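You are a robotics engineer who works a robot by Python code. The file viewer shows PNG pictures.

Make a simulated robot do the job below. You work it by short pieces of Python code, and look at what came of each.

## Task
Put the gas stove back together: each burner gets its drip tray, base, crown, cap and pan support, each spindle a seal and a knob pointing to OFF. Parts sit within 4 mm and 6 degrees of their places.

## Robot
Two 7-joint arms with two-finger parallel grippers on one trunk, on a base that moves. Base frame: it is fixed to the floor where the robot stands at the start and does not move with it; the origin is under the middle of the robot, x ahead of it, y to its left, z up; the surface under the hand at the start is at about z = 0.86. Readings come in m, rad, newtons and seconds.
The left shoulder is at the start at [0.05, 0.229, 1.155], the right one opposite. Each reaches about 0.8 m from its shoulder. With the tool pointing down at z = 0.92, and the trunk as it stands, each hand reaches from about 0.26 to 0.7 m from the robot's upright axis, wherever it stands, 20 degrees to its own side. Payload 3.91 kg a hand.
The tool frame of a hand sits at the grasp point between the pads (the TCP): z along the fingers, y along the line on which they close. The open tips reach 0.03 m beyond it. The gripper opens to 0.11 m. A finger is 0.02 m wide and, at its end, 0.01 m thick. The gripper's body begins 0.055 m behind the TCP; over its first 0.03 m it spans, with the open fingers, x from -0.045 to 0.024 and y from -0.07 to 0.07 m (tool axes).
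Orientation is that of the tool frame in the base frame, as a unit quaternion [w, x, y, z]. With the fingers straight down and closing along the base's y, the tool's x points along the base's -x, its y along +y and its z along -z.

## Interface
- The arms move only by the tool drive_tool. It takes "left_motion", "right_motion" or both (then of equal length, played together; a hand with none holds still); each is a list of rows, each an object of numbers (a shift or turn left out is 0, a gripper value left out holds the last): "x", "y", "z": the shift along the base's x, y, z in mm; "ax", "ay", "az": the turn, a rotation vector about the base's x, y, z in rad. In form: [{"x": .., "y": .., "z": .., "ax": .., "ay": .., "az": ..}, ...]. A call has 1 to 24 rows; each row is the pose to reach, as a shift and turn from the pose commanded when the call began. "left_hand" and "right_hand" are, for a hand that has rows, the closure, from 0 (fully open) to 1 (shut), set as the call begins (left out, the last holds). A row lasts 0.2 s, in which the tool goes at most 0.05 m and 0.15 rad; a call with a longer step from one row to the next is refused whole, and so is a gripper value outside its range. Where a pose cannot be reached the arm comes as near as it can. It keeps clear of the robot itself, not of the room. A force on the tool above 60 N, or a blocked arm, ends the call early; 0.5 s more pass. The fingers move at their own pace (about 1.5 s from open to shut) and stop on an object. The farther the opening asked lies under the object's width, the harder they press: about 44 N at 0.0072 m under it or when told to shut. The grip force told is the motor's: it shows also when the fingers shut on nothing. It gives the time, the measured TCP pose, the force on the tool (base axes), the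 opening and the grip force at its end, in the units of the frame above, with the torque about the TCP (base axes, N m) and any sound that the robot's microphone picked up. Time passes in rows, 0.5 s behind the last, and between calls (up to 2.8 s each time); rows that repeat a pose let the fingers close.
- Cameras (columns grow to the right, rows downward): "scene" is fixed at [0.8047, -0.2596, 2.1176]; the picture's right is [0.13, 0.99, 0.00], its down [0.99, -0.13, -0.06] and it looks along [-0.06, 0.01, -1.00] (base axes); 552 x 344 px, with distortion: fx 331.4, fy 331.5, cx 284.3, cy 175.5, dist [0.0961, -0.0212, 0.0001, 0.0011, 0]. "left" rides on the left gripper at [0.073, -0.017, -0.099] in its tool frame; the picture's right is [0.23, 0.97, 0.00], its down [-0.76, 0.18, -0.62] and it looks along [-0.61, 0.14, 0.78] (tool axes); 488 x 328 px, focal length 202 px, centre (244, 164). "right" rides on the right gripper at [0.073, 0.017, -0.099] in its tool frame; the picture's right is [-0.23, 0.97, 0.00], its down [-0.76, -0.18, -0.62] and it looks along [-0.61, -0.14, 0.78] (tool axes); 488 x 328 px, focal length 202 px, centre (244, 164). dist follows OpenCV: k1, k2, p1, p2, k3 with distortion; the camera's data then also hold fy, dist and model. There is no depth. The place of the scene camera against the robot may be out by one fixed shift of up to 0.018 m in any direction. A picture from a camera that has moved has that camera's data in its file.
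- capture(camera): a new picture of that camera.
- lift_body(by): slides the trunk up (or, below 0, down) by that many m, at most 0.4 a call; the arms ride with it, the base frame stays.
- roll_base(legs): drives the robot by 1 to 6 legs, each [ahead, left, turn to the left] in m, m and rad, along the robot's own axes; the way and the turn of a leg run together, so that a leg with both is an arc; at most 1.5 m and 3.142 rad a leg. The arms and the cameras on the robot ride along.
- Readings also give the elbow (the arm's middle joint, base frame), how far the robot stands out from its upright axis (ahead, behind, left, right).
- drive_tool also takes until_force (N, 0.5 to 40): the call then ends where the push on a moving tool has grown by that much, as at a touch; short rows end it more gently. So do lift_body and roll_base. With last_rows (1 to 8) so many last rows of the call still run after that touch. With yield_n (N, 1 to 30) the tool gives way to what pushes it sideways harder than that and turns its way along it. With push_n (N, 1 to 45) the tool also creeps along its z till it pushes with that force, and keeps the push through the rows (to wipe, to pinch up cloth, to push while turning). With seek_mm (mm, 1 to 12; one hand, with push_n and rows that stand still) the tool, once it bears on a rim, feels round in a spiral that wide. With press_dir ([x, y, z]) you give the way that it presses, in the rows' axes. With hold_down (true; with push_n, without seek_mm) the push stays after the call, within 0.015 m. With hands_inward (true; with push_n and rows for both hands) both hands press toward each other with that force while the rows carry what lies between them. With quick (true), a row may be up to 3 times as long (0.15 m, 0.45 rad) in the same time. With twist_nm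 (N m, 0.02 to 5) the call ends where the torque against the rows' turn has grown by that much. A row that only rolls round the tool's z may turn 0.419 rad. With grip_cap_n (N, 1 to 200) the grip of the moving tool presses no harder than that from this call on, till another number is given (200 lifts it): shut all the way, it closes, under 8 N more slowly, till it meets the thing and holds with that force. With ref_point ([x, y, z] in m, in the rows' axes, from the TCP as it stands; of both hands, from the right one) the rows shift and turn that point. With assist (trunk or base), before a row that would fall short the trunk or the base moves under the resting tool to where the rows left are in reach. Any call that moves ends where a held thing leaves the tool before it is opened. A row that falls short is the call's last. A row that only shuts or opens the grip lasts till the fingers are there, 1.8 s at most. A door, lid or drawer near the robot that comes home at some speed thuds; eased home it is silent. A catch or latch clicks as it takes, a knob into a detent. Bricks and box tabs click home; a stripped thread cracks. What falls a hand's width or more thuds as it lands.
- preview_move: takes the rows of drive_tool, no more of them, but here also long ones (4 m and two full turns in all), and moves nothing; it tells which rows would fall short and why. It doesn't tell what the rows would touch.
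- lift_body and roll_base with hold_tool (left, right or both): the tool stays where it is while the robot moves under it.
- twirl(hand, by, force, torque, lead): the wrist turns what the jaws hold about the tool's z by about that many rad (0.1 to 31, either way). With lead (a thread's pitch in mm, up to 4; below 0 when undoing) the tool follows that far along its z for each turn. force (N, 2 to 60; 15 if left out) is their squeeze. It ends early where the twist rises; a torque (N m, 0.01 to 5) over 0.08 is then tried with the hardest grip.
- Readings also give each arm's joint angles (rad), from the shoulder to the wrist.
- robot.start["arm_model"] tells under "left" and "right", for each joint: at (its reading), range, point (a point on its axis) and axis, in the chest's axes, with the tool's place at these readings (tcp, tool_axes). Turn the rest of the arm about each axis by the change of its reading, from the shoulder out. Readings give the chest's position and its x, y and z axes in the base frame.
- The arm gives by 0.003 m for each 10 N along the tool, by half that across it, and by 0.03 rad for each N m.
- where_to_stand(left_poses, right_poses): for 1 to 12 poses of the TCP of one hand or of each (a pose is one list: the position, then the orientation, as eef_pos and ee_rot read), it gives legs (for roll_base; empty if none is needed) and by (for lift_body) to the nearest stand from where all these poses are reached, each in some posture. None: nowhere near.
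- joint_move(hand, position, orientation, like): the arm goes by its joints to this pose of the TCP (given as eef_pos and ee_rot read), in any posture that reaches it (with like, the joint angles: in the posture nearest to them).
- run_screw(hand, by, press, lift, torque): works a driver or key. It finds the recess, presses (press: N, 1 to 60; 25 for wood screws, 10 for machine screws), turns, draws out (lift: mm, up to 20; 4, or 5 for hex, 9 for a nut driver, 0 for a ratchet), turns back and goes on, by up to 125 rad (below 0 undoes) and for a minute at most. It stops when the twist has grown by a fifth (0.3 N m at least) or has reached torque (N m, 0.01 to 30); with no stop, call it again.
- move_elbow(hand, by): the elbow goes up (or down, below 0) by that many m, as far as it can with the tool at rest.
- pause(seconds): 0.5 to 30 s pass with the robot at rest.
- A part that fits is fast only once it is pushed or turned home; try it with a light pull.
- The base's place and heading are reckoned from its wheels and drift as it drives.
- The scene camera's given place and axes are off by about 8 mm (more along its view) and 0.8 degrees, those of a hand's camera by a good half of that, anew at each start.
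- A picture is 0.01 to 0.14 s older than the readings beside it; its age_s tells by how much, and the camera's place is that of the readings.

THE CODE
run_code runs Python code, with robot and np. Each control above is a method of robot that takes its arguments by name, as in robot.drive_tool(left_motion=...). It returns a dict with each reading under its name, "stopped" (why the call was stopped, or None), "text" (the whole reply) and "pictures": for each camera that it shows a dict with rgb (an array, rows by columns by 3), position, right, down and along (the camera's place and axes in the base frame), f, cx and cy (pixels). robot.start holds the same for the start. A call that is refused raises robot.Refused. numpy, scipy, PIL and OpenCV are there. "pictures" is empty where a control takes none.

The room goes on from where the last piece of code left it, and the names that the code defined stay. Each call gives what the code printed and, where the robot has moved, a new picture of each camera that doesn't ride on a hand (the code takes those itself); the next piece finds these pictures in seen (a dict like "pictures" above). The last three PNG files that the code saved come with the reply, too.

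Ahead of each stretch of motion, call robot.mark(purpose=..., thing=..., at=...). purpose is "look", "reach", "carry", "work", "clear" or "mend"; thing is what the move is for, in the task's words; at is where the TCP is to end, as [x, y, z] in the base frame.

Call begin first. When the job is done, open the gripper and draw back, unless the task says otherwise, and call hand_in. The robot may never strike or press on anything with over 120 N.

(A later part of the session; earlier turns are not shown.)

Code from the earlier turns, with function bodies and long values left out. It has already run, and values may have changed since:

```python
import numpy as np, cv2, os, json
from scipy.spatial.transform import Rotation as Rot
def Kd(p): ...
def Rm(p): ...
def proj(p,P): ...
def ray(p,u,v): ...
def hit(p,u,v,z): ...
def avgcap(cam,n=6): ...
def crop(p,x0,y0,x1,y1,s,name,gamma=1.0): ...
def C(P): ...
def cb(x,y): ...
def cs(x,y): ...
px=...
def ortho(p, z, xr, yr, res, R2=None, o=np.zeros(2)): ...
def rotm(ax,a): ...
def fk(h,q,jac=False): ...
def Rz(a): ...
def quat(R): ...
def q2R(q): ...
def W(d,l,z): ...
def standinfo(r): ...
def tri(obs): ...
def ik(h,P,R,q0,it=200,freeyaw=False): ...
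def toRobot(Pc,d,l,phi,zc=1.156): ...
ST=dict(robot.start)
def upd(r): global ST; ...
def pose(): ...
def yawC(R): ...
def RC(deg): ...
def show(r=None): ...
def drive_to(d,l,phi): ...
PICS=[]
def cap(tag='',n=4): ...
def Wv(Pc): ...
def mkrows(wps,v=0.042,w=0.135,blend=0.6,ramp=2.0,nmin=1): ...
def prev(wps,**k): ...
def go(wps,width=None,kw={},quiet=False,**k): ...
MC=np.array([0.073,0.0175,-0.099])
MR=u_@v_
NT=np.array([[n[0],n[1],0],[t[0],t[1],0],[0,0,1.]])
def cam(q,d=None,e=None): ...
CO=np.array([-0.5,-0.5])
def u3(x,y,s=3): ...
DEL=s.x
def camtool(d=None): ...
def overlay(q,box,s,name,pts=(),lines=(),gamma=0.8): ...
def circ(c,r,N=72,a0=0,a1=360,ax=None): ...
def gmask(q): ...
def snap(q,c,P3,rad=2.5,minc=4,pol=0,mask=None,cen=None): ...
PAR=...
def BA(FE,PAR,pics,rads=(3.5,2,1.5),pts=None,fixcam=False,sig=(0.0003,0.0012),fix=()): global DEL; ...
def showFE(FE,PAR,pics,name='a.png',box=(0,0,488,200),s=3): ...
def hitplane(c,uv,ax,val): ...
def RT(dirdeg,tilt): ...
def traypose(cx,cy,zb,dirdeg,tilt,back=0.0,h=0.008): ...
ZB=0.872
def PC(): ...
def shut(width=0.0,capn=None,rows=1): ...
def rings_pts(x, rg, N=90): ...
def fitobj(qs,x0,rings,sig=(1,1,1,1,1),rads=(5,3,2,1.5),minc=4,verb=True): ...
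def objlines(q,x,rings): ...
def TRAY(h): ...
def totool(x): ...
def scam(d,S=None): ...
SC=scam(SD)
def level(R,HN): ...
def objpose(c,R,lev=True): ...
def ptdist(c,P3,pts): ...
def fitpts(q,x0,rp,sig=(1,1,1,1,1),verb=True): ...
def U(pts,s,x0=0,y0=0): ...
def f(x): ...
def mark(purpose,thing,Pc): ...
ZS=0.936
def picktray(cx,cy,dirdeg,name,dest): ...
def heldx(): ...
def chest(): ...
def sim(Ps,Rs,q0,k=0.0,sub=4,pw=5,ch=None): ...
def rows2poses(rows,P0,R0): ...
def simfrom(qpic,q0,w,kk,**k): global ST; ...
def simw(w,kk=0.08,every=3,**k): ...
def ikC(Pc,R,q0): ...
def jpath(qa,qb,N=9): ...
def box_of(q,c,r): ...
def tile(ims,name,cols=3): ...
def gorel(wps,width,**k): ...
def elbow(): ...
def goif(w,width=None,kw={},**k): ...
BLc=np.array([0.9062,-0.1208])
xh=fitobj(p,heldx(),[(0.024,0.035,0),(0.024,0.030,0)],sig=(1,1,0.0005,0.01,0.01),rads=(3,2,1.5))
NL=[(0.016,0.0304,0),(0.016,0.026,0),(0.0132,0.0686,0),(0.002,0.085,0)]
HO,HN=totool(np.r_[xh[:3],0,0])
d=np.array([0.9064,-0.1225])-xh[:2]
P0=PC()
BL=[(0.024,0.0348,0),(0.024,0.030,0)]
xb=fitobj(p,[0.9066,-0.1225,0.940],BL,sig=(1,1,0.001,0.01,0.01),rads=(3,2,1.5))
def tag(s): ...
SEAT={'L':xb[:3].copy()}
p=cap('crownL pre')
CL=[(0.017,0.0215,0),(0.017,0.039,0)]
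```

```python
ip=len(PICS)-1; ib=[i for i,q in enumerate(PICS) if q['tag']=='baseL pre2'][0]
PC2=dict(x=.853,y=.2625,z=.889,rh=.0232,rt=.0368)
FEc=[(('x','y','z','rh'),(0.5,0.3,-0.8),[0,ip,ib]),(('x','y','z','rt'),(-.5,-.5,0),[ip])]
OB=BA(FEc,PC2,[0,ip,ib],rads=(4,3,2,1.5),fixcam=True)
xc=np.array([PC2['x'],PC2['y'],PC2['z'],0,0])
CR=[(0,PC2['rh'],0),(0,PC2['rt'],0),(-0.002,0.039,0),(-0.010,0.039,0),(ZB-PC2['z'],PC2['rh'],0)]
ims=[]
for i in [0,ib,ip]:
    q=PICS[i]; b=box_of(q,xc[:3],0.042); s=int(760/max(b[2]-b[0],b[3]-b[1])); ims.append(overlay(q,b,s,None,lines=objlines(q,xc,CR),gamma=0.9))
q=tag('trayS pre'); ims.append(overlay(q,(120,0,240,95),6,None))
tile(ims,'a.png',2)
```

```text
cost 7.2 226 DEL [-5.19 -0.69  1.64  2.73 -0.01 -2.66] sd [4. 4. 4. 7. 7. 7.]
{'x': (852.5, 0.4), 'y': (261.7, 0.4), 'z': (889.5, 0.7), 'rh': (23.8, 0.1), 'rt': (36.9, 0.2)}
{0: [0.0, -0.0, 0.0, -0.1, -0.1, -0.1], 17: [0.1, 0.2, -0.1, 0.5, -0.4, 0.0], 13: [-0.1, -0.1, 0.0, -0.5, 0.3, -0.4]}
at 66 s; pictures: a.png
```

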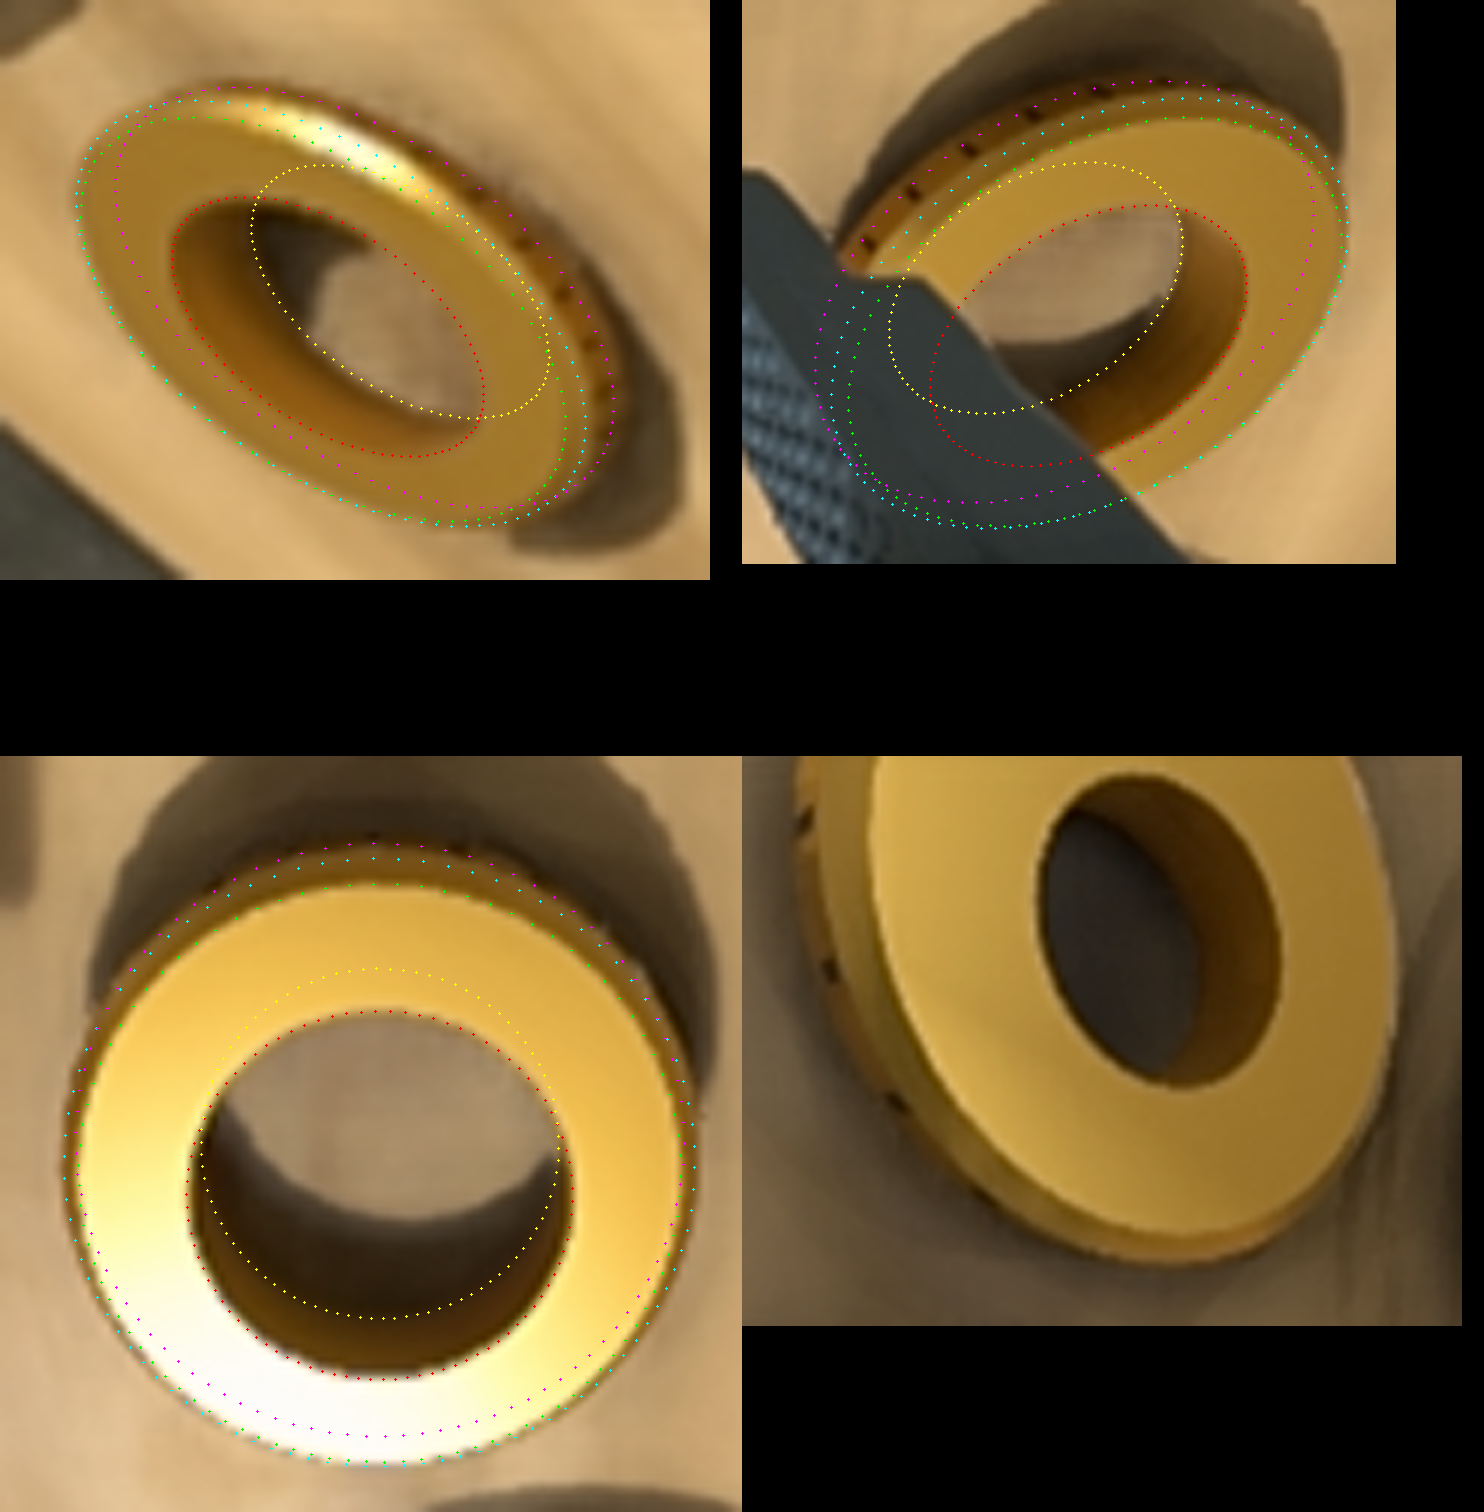

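```python
def pick(cx,cy,tipz,yaw,wexp,capn=None,zb=None,v=0.022):
    global HO,HN
    zb=ZB if zb is None else zb
    go([((cx,cy,min(PC()[2],tipz+0.052)),yaw),((cx,cy,tipz+0.03),yaw)],v=v)
    shut(0.0,capn=capn)
    P,R=pose(); Rc=NT@R
    off=Rc.T@(np.array([cx,cy,zb])-PC()); print('object in tool frame',(off*1e3).round(1))
    HO=np.array([off[0],0,off[2]]); HN=Rc.T@np.array([0,0,1.])
    assert abs(ST['right_gripper_width']-wexp)<0.005,'width'
pick(PC2['x'],PC2['y'],0.8775,-80,0.078)
mark('carry','large burner crown',(0.907,-0.123,0.993))
S_=SEAT['L']
goif([((0.853,0.26,0.985),-80),((0.875,0.12,1.035),-90),((0.9,-0.08,1.04),-100),((S_[0],S_[1],1.03),-100)])
p=cap('crownL hover')
def CROWN(k): return [(0.0175,0.0238-k,0),(0.0175,0.0369-k,0)]
def BASE(k): return [(0.024,0.0348-k,0),(0.024,0.030-k,0)]
xh=fitobj(p,heldx(),CROWN(0),sig=(1,1,0.0005,0.01,0.01),rads=(3,2,1.5)); print(heldx().round(4))
xt=fitobj(p,S_,[(0.024,0.0348,0,45,135),(0.024,0.030,0,235,305)],sig=(0.002,0.002,0.0005,1e-5,1e-5),rads=(3,2,1.5))
overlay(p,(150,0,350,200),6,'a.png',lines=objlines(p,xh,CROWN(0))+objlines(p,xt,BASE(0)),gamma=1.2)
```

```text
t 67.6 stop None C [0.851  0.2617 0.9083] yaw -79.9 tilt [ 0.14 -0.47] F [1.5, 0.3, -1.4] T [0.01, 0.03, 0.01] w 0.1043 0.0 q [-0.642, 1.833, 0.07, 1.129, -1.1, 1.162, -0.716]
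t 68.7 stop None C [0.8513 0.2617 0.9082] yaw -79.9 tilt [ 0.14 -0.47] F [-0.3, 0.2, 1.4] T [-0.05, -0.05, -0.01] w 0.0787 43.7 q [-0.642, 1.831, 0.07, 1.129, -1.1, 1.161, -0.716]
object in tool frame [ 0.1  1.1 36.2]
rows 14 min elbow z 1.213 max err 0.0004 max dq 0.3
14 rows: every row is in reach
t 72.0 stop None C [ 0.9085 -0.1214  1.0303] yaw -99.9 tilt [-0.04  0.32] F [0.5, -0.2, -2.1] T [0.01, 0.03, -0.02] w 0.0787 43.6 q [0.808, 2.309, -1.587, 1.134, -0.834, 1.29, -1.204]
fit [ 908.3 -123.4  994.5] tilt [ 0.8 -0. ] sd [0.1 0.2 0.3] [0.4 0.4] n 140 med 0.14
[ 0.9085 -0.1211  0.9941  0.0141  0.0001]
fit [ 906.7 -122.4  939.1] tilt [0. 0.] sd [0.1 0.1 0.3] [0. 0.] n 170 med 0.11
at 72 s; pictures: scene, a.png
```

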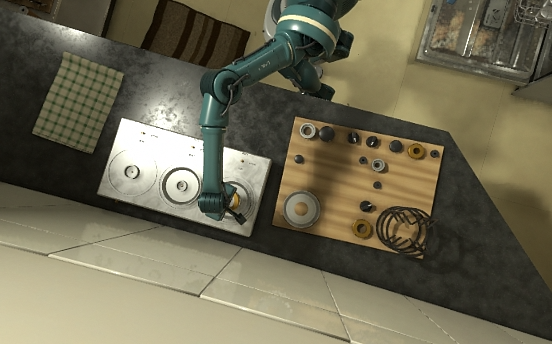

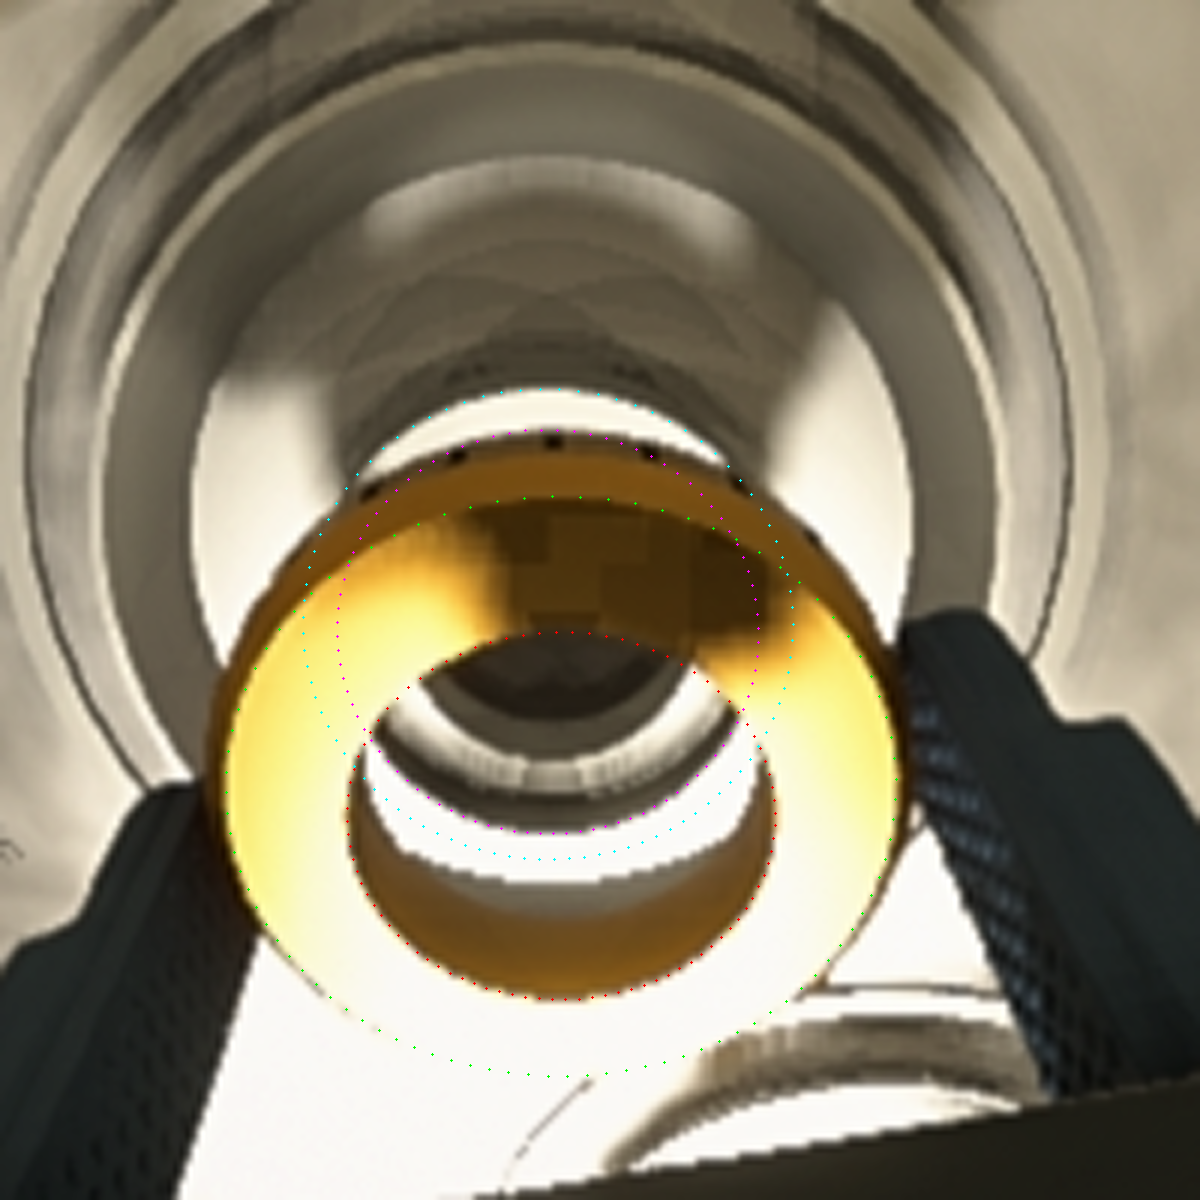

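```python
def setdown(xh,xt,zseat,zrim,force=4,lev=True,extra=0.004,v=0.006):
    """xh: held pose now; xt: target xy; zseat: z of the part's bottom when seated; zrim: z of the rim it must enter"""
    global HO,HN
    HO,HN=totool(xh); R=pose()[1]
    zmid=max(zrim+0.008,min(xh[2]-0.005,zrim+0.018))
    w=[objpose((xt[0],xt[1],zmid),R,lev),objpose((xt[0],xt[1],zseat-extra),R,lev)]
    go(w,kw=dict(until_force=force),v=v)
    h=heldx(); print('part at',(h[:3]*1e3).round(1),'seat',round(zseat*1e3,1),'tilt',np.degrees(h[3:]).round(1))
    return h
h=setdown(xh,xt,0.957,0.9635)
p=cap('crownL down')
overlay(p,(150,0,350,200),4,'a.png',lines=objlines(p,h,CROWN(0)),gamma=1.2)
```

```text
t 74.5 stop stopped in row 9 (right hand): the force on the tool changed by as much as was asked; the commanded pose now lies on the row's line, as far along as the tool got C [ 0.9081 -0.12    0.9957] yaw -100.0 tilt [ 0.23 -0.63] F [0.3, 0.2, -2.0] T [0.03, 0.04, -0.04] w 0.0787 43.5 q [0.836, 2.276, -1.658, 1.175, -0.853, 1.201, -1.178]
part at [ 908.1 -122.7  959.9] seat 957.0 tilt [-0.2 -0.3]
at 74 s; pictures: scene, a.png
```

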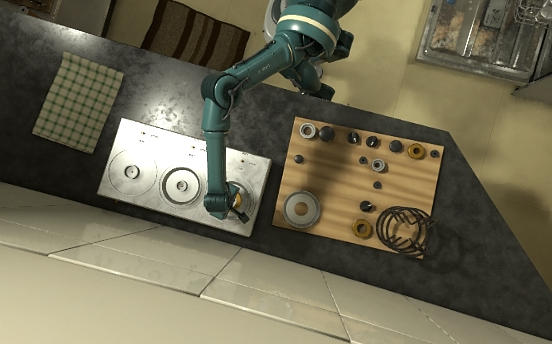

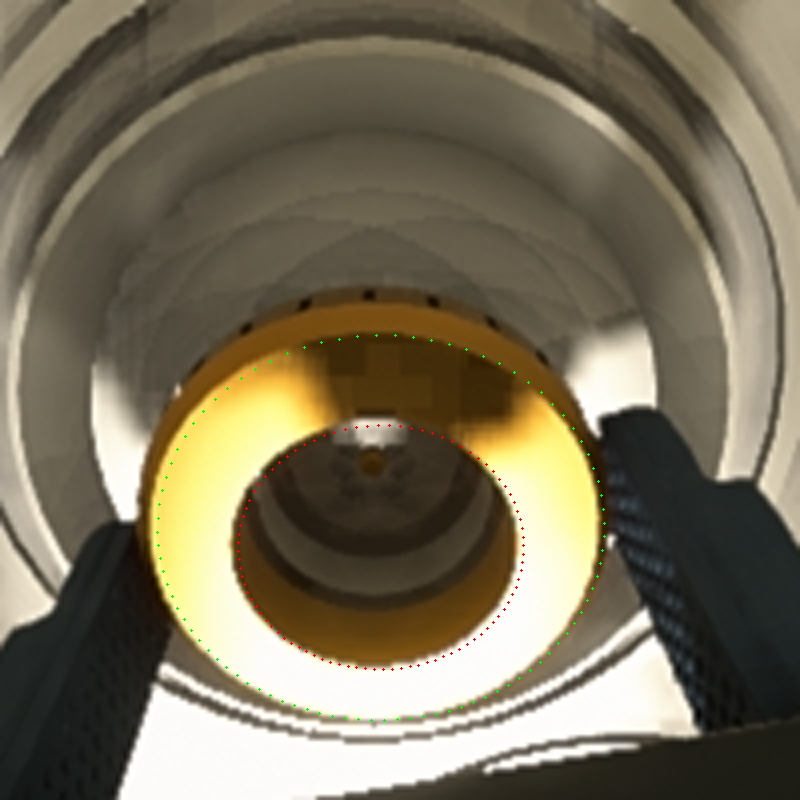

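```python
xh2=fitobj(p,h,CROWN(0),sig=(1,1,0.002,0.01,0.01),rads=(3,2,1.5))
xr=fitobj(p,np.r_[BLc,ZS],[(0.0012,0.0569,0),(0.0132,0.0686,0)],sig=(1,1,0.002,1e-5,1e-5),rads=(3,2))
print('reading vs camera',(p['R'].T@(p['nom'][0]-p['P'])-MC).round(4))
P0=PC()
go([(P0+[-0.0003,0,-0.006],pose()[1])],kw=dict(until_force=6),v=0.003)
print(heldx().round(4))
```

```text
fit [ 907.2 -121.9  959.7] tilt [-0.3 -0.3] sd [0.1 0.2 0.3] [0.4 0.3] n 164 med 0.24
fit [ 907.3 -122.   936.1] tilt [-0.  0.] sd [0.1 0.1 0.3] [0. 0.] n 98 med 0.22
reading vs camera [ 0.0008 -0.0016  0.0004]
t 75.8 stop stopped in row 4 (right hand): the force on the tool changed by as much as was asked; the commanded pose now lies on the row's line, as far along as the tool got C [ 0.9062 -0.1197  0.9953] yaw -100.0 tilt [ 0.23 -0.63] F [0.0, 0.0, -1.8] T [-0.03, 0.01, -0.01] w 0.0787 44.0 q [0.836, 2.279, -1.658, 1.18, -0.853, 1.199, -1.176]
[ 0.9062 -0.1224  0.9595 -0.0028 -0.0055]
at 76 s; pictures: scene
```

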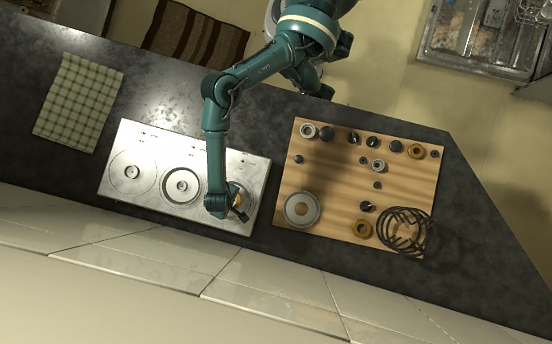

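```python
WC=0.5
def cam(q,d=None,e=None):
    d=DEL if d is None else d
    pos0,R0=q['nom']
    R1=MR@q['R'].T; pos1=q['P']+q['R']@MC
    pos=WC*pos0+(1-WC)*pos1; R=Rot.from_matrix([R0,R1]).mean(weights=[WC+1e-9,1-WC+1e-9]).as_matrix()
    Rt=R.T@MR
    pos=pos+Rt@d[:3]; R=Rot.from_rotvec(d[3:]).as_matrix()@R
    if e is None: e=q.get('e')
    if e is not None:
        pos=pos+e[:3]; R=R@Rot.from_rotvec(e[3:]).as_matrix().T
    R=R@NT.T
    return dict(position=NT@pos,right=R[0],down=R[1],along=R[2],f=q['f'],cx=q['cx']+CO[0],cy=q['cy']+CO[1],rgb=q['rgb'])
for WC in [1.0,0.0]:
    print('WC',WC)
    for s_ in ['baseL hover','baseL down','baseL seated','crownL hover','crownL down']:
        fitobj(tag(s_),[.907,-.122,ZS],[(0.0012,0.0569,0),(0.0132,0.0686,0)],sig=(1,1,0.01,1e-5,1e-5),rads=(2,1.5))
WC=0.5
for q in PICS: print(q['tag'],((q['R'].T@(q['nom'][0]-q['P'])-MC)*1e3).round(1),(Rot.from_matrix(q['nom'][1]@q['R']@MR.T).as_rotvec()*1e3).round(1))
```

```text
WC 1.0
fit [ 906.6 -122.1  935.5] tilt [-0.  0.] sd [0.1 0.1 0.3] [0. 0.] n 109 med 0.22
fit [ 906.8 -122.   935.4] tilt [-0.  0.] sd [0.1 0.1 0.2] [0. 0.] n 99 med 0.16
fit [ 908.1 -121.6  936.9] tilt [-0.  0.] sd [0.1 0.1 0.3] [0. 0.] n 140 med 0.18
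fit [ 907.5 -122.7  935.7] tilt [-0.  0.] sd [0.1 0.1 0.3] [0. 0.] n 109 med 0.22
fit [ 906.7 -121.6  936. ] tilt [-0.  0.] sd [0.1 0.1 0.2] [0. 0.] n 104 med 0.21
WC 0.0
fit [ 907.  -122.5  935.4] tilt [-0.  0.] sd [0.1 0.1 0.3] [0. 0.] n 108 med 0.24
fit [ 907.6 -122.5  937.2] tilt [0. 0.] sd [0.1 0.1 0.4] [0. 0.] n 68 med 0.31
fit [ 906.9 -123.4  936. ] tilt [-0.  0.] sd [0.1 0.1 0.3] [0. 0.] n 134 med 0.17
fit [ 906.6 -121.8  935.4] tilt [-0.  0.] sd [0.1 0.1 0.3] [0. 0.] n 109 med 0.21
fit [ 907.9 -122.5  936.4] tilt [-0.  0.] sd [0.1 0.1 0.2] [0. 0.] n 102 med 0.19
arrive [-0.4 -0.3  0.1] [-0.2  1.3 -0.5]
in1 [0.5 0.6 0.1] [-0.4 -0.4  1.2]
in2 [ 0.   0.5 -0. ] [ 0.6 -1.  -0.7]
trayL pre [ 0.6 -0.1  0.8] [ 1.6 -1.6  1.1]
trayL at [ 0.4 -0.9  0. ] [-0.6 -2.1  0.1]
trayL shut [ 0.1 -0.9  0. ] [ 0.4 -2.7 -2.7]
trayL lifted [ 1.6 -1.7  1.5] [-0.6 -0.5 -2. ]
trayL hover [-0.5 -0.7  0.3] [-0.7 -0.6 -6.2]
trayL down [-0.7  0.2  0. ] [-0.3 -1.8 -1.8]
trayS pre [0.5 0.2 2.1] [-0.4 -0.3 -0.5]
trayS hover [ 0.3 -0.   0.7] [-0.6 -1.6 -2.5]
trayS down [ 1.1 -0.1 -0.2] [-2.  -1.1 -5.3]
baseL pre [ 0.6 -0.3  1.7] [-2.2 -1.   2.5]
baseL pre2 [ 0.9 -0.6  0.9] [ 0.1 -4.2 -2.9]
baseL hover [ 0.8 -0.9  0. ] [ 1.7 -1.7 -3.3]
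baseL down [ 1.2 -2.  -0.2] [ 1.9 -3.6  0.7]
baseL seated [ 2.2  0.2 -0.9] [ 0.4 -3.3 -0.9]
crownL pre [ 0.9 -0.4  0.4] [ 2.3 -1.4 -0.7]
crownL hover [-0.7  0.  -0.4] [-1.  -3.1 -4.7]
crownL down [ 0.8 -1.6  0.4] [ 0.5 -1.3 -1.5]
at 76 s; pictures: none, as the robot has not moved
```

```python
P0=PC()
mark('clear','large burner crown',P0+[0,0,0.045])
gorel([(P0+[0,0.005,0.045],-100)],0.098,v=0.03)
p=cap('crownL seated')
xb=fitobj(p,[0.907,-0.122,0.9595],CROWN(0),sig=(1,1,0.002,0.02,0.02),rads=(3,2,1.5)); SEAT['L']=xb[:3].copy()
im1=overlay(p,(150,20,350,190),4,None,lines=objlines(p,xb,CROWN(0)),gamma=1.2)
mark('reach','large burner cap',(0.579,0.148,0.904))
goif([((0.82,0.03,1.035),-95),((0.62,0.15,1.0),-85),((0.579,0.148,0.955),-85)],width=0.082,blend=0.9); print(elbow())
p=cap('capL pre')
im2=overlay(p,(150,20,350,190),4,None,lines=objlines(p,np.array([.579,.148,ZB,0,0]),[(0.007,0.03,0)]),gamma=0.7)
tile([im1,im2],'a.png',2)
```

```text
t 77.5 stop None C [ 0.9055 -0.1152  1.0405] yaw -99.9 tilt [-0.11  0.23] F [-0.4, 0.4, 0.0] T [-0.02, -0.01, 0.03] w 0.0978 0.1 q [0.784, 2.321, -1.555, 1.15, -0.827, 1.302, -1.19]
fit [ 905.1 -121.5  958.5] tilt [-0.3  0.2] sd [0.2 0.3 0.4] [0.6 0.6] n 178 med 0.15
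rows 13 min elbow z 1.302 max err 0.0003 max dq 0.17
13 rows: every row is in reach
t 80.6 stop None C [0.5792 0.1477 0.9544] yaw -85.3 tilt [0.06 0.1 ] F [-0.5, 0.0, -0.5] T [-0.02, -0.01, 0.01] w 0.0817 0.1 q [0.391, 2.238, -0.845, 2.457, -1.393, 0.894, 0.244]
[ 0.637 -0.08   1.327]
at 81 s; pictures: scene, a.png
```

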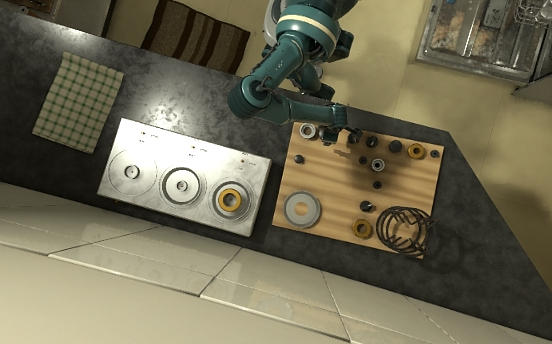

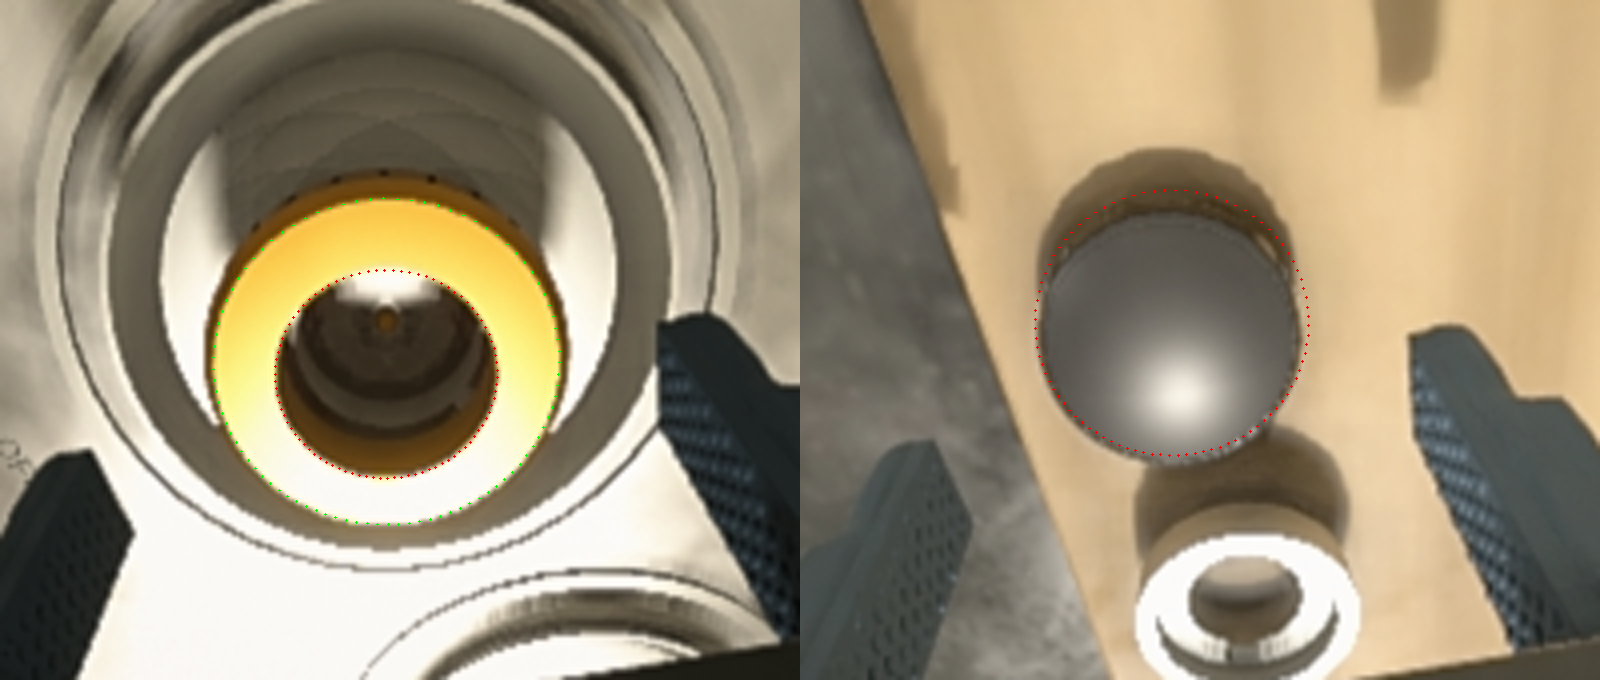

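```python
ip=len(PICS)-1; ic=[i for i,q in enumerate(PICS) if q['tag']=='crownL pre'][0]
PK=dict(x=.5785,y=.1465,z=.881,r=.0285)
OB=BA([(('x','y','z','r'),(0.6,0,-0.4),[1,2,ip,ic])],PK,[1,2,ip,ic],rads=(3,2,1.5),fixcam=True)
xk=np.array([PK['x'],PK['y'],PK['z'],0,0]); CK=[(0,PK['r'],0),(-0.005,PK['r'],0),(ZB-PK['z'],0.023,0)]
ims=[]
for i in [1,2,ic,ip]:
    q=PICS[i]; b=box_of(q,xk[:3]+[0,0,.006],0.031); s=int(760/max(b[2]-b[0],b[3]-b[1])); ims.append(overlay(q,b,s,None,lines=objlines(q,xk,CK),gamma=0.6))
tile(ims,'a.png',2)
q=tag('trayS pre'); overlay(q,(95,100,195,190),9,'b.png',gamma=0.6);
```

```text
cost 7.3 169 DEL [-5.19 -0.69  1.64  2.73 -0.01 -2.66] sd [4. 4. 4. 7. 7. 7.]
{'x': (578.5, 0.3), 'y': (146.4, 0.5), 'z': (881.9, 0.8), 'r': (28.8, 0.2)}
{1: [-0.1, -0.1, 0.0, -0.4, 0.5, -0.2], 2: [-0.1, -0.1, 0.0, -0.3, 0.3, 0.1], 21: [0.2, -0.0, -0.0, -0.0, -0.5, 0.2], 17: [0.0, 0.1, -0.1, 0.5, -0.3, -0.8]}
at 81 s; pictures: a.png, b.png
```

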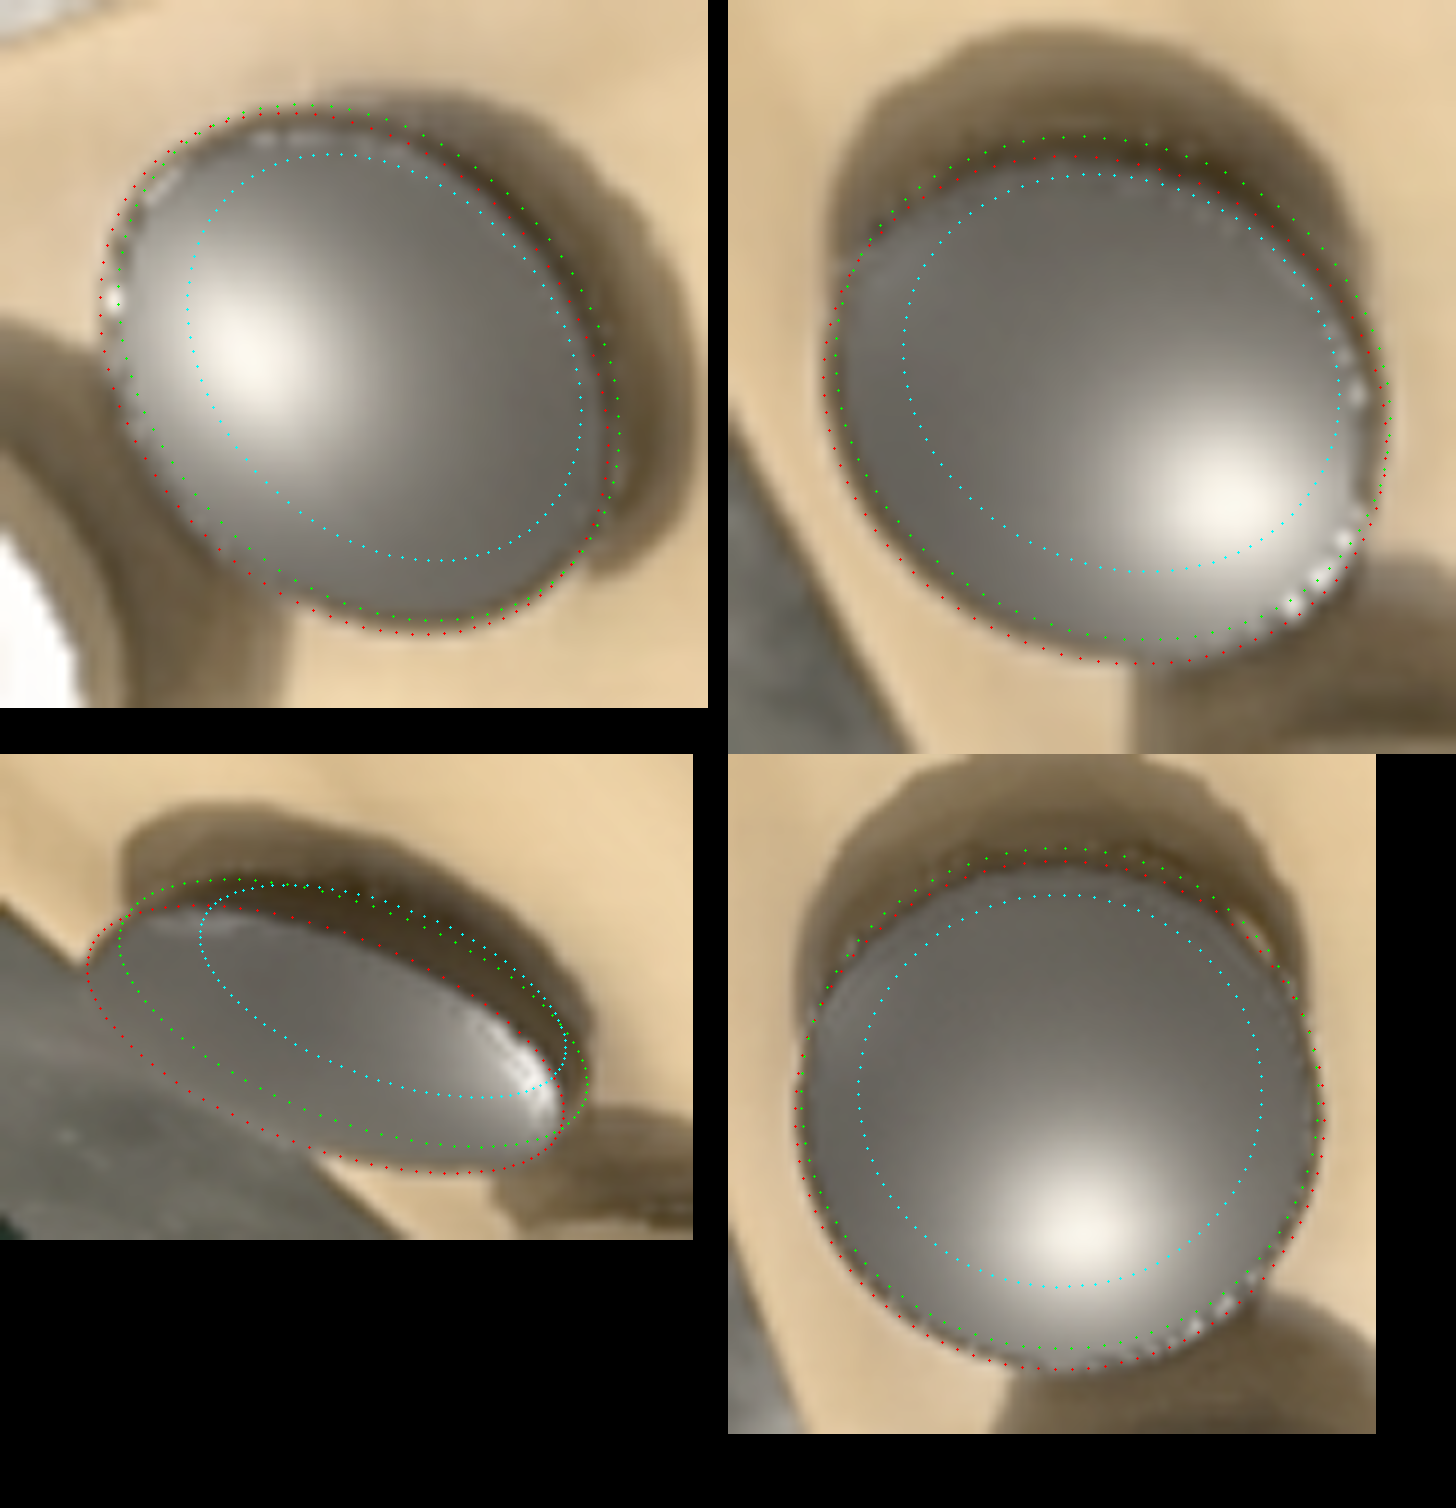

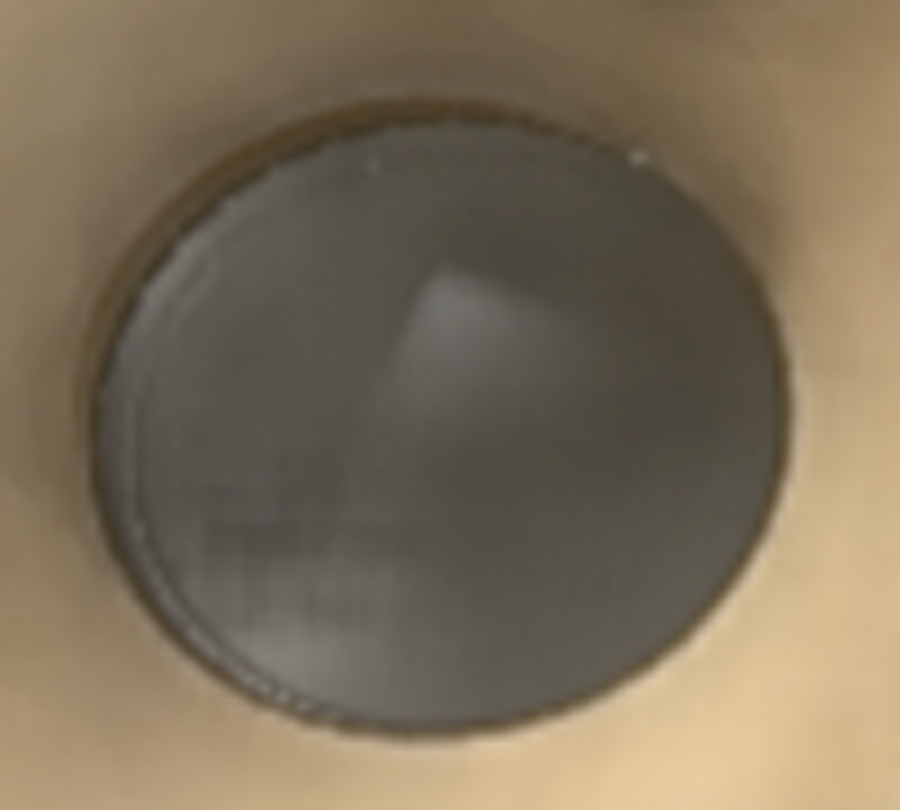

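```python
pick(PK['x'],PK['y'],0.8762,-85,0.0576)
mark('carry','large burner cap',(0.906,-0.122,1.007))
S_=np.array([0.9062,-0.122,0.959])
goif([((0.59,0.148,0.985),-85),((0.75,0.08,1.04),-92),((0.89,-0.09,1.05),-100),((S_[0],S_[1],1.04),-100)])
p=cap('capL hover')
def CAP(k): return [(0.010,0.0288-k,0)]
xh=fitobj(p,heldx(),CAP(0),sig=(1,1,0.0005,0.005,0.005),rads=(3,2,1.5)); print(heldx().round(4))
xt=fitobj(p,S_,[(0.0175,0.0369,0,-10,170),(0.0175,0.0238,0,45,115)],sig=(0.002,0.002,0.0005,1e-5,1e-5),rads=(3,2,1.5))
overlay(p,(150,0,350,200),6,'a.png',lines=objlines(p,xh,CAP(0))+objlines(p,xt,CROWN(0)),gamma=0.9)
```

```text
t 81.9 stop None C [0.5789 0.147  0.9067] yaw -84.9 tilt [-0.16 -0.04] F [0.6, -0.1, 0.0] T [0.03, 0.01, 0.0] w 0.0817 0.1 q [0.286, 2.114, -0.908, 2.433, -1.618, 0.815, 0.374]
t 83.3 stop None C [0.579  0.147  0.9067] yaw -84.9 tilt [-0.16 -0.04] F [0.8, 0.3, -0.2] T [-0.01, 0.01, 0.02] w 0.0564 44.0 q [0.286, 2.114, -0.908, 2.433, -1.618, 0.815, 0.374]
object in tool frame [-0.5 -0.5 34.7]
rows 15 min elbow z 1.273 max err 0.0003 max dq 0.17
15 rows: every row is in reach
t 86.7 stop None C [ 0.9054 -0.1229  1.0403] yaw -99.9 tilt [0.16 0.02] F [0.1, 0.1, -1.5] T [-0.01, -0.01, -0.02] w 0.0564 43.4 q [0.906, 2.328, -1.531, 1.15, -0.967, 1.358, -1.152]
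fit [ 905.4 -123.6 1006.1] tilt [-0.1 -0.3] sd [0.2 0.2 0.3] [0.3 0.3] n 55 med 0.15
[ 0.9054 -0.1234  1.0056  0.0003 -0.0056]
fit [ 906.  -121.8  958.6] tilt [-0. -0.] sd [0.1 0.1 0.4] [0. 0.] n 160 med 0.21
at 87 s; pictures: scene, a.png
```

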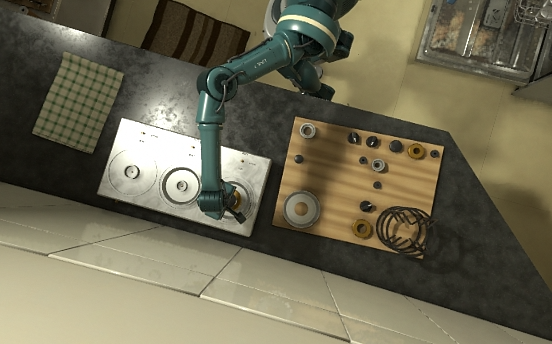

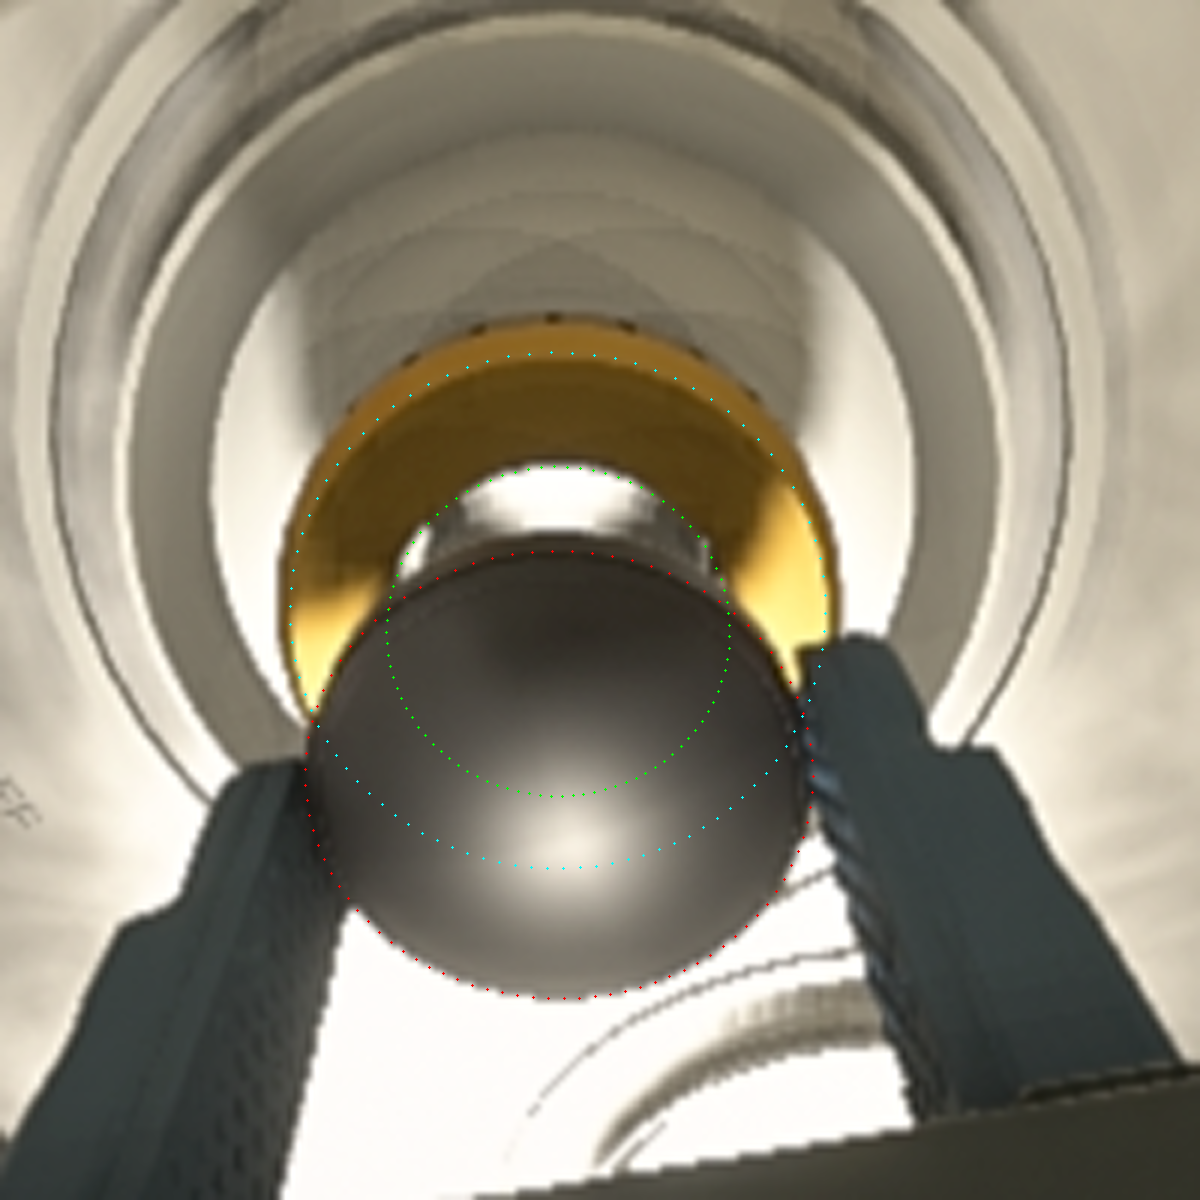

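```python
h=setdown(np.r_[xh[:3],0,0],xt,0.9725,0.9765)
p=cap('capL down')
xh2=fitobj(p,h,CAP(0),sig=(1,1,0.001,0.005,0.005),rads=(3,2,1.5))
xt2=fitobj(p,S_,[(0.0175,0.0369,0,20,140)],sig=(0.002,0.002,0.0005,1e-5,1e-5),rads=(3,2,1.5))
overlay(p,(170,50,330,190),6,'a.png',lines=objlines(p,xh2,CAP(0))+objlines(p,xt2,CROWN(0)[1:]),gamma=0.9)
```

```text
t 89.2 stop stopped in row 9 (right hand): the force on the tool changed by as much as was asked; the commanded pose now lies on the row's line, as far along as the tool got C [ 0.9074 -0.1208  1.0074] yaw -99.9 tilt [0.16 0.02] F [-0.5, -0.5, 1.2] T [0.03, 0.02, 0.0] w 0.0564 43.9 q [0.944, 2.295, -1.604, 1.164, -0.976, 1.29, -1.141]
part at [ 907.5 -121.5  973.2] seat 972.5 tilt [ 0. -0.]
fit [ 906.7 -122.4  972.8] tilt [ 0.1 -0.1] sd [0.2 0.2 0.4] [0.3 0.3] n 64 med 0.13
fit [ 906.2 -122.1  959. ] tilt [-0. -0.] sd [0.1 0.1 0.5] [0. 0.] n 86 med 0.25
at 89 s; pictures: scene, a.png
```

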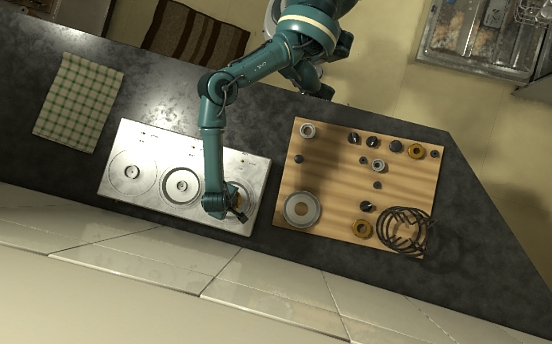

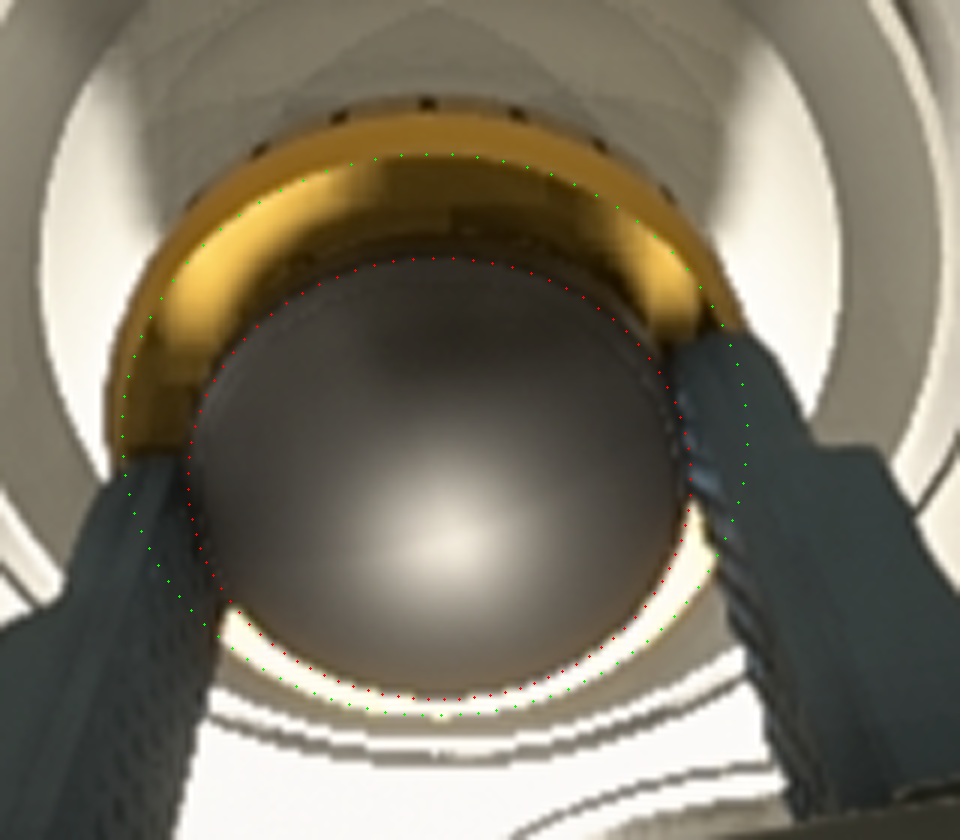

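```python
P0=PC()
mark('clear','large burner cap',P0+[0,0,0.035])
gorel([(P0+[0,0.003,0.035],-100)],0.070,v=0.03)
p=cap('capL seated')
xb=fitobj(p,[0.9065,-0.122,0.9725],CAP(0),sig=(1,1,0.002,0.02,0.02),rads=(3,2,1.5))
im1=overlay(p,(150,20,350,190),4,None,lines=objlines(p,xb,CAP(0)),gamma=1.0)
aM=traypose(PAR['tMx'],PAR['tMy'],ZB,-40,37,0.033)
mark('reach','medium drip tray',traypose(PAR['tMx'],PAR['tMy'],ZB,-40,36)[0])
goif([((0.86,0.03,1.04),RT(-25,15)),((0.80,0.18,0.99),RT(-38,33)),aM],width=0.008,blend=0.8,nmin=12); print(elbow())
p=cap('trayM pre')
TM=[(0.0012,0.0253,0),(0.0012,0.0569,0),(0.0132,0.0686,0)]
x=fitobj(p,[PAR['tMx'],PAR['tMy'],ZB],TM,sig=(1,1,0.0003,1e-4,1e-4),rads=(3,2,1.5))
im2=overlay(p,(180,0,380,170),4,None,lines=objlines(p,x,TM)); tile([im1,im2],'a.png',2)
```

```text
t 90.6 stop None C [ 0.9078 -0.1174  1.0418] yaw -99.9 tilt [0.16 0.02] F [-0.4, -0.2, 0.7] T [-0.03, 0.03, 0.0] w 0.0705 0.0 q [0.89, 2.318, -1.517, 1.141, -0.958, 1.363, -1.147]
fit [ 906.8 -122.2  972.5] tilt [ 0.8 -0.2] sd [0.2 0.3 0.6] [0.7 0.8] n 85 med 0.12
rows 12 min elbow z 1.286 max err 0.0003 max dq 0.24
12 rows: every row is in reach
t 93.4 stop None C [0.7953 0.1948 0.9305] yaw -130.6 tilt [ 25.94 -22.53] F [-0.9, 1.0, -0.6] T [0.0, 0.0, 0.02] w 0.0072 0.0 q [-0.494, 2.19, -0.349, 1.73, -1.525, 1.138, 0.899]
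[0.655 0.074 1.303]
fit [872.8 127.  872.5] tilt [-0. -0.] sd [0.2 0.2 0.2] [0. 0.] n 194 med 0.4
at 93 s; pictures: scene, a.png
```

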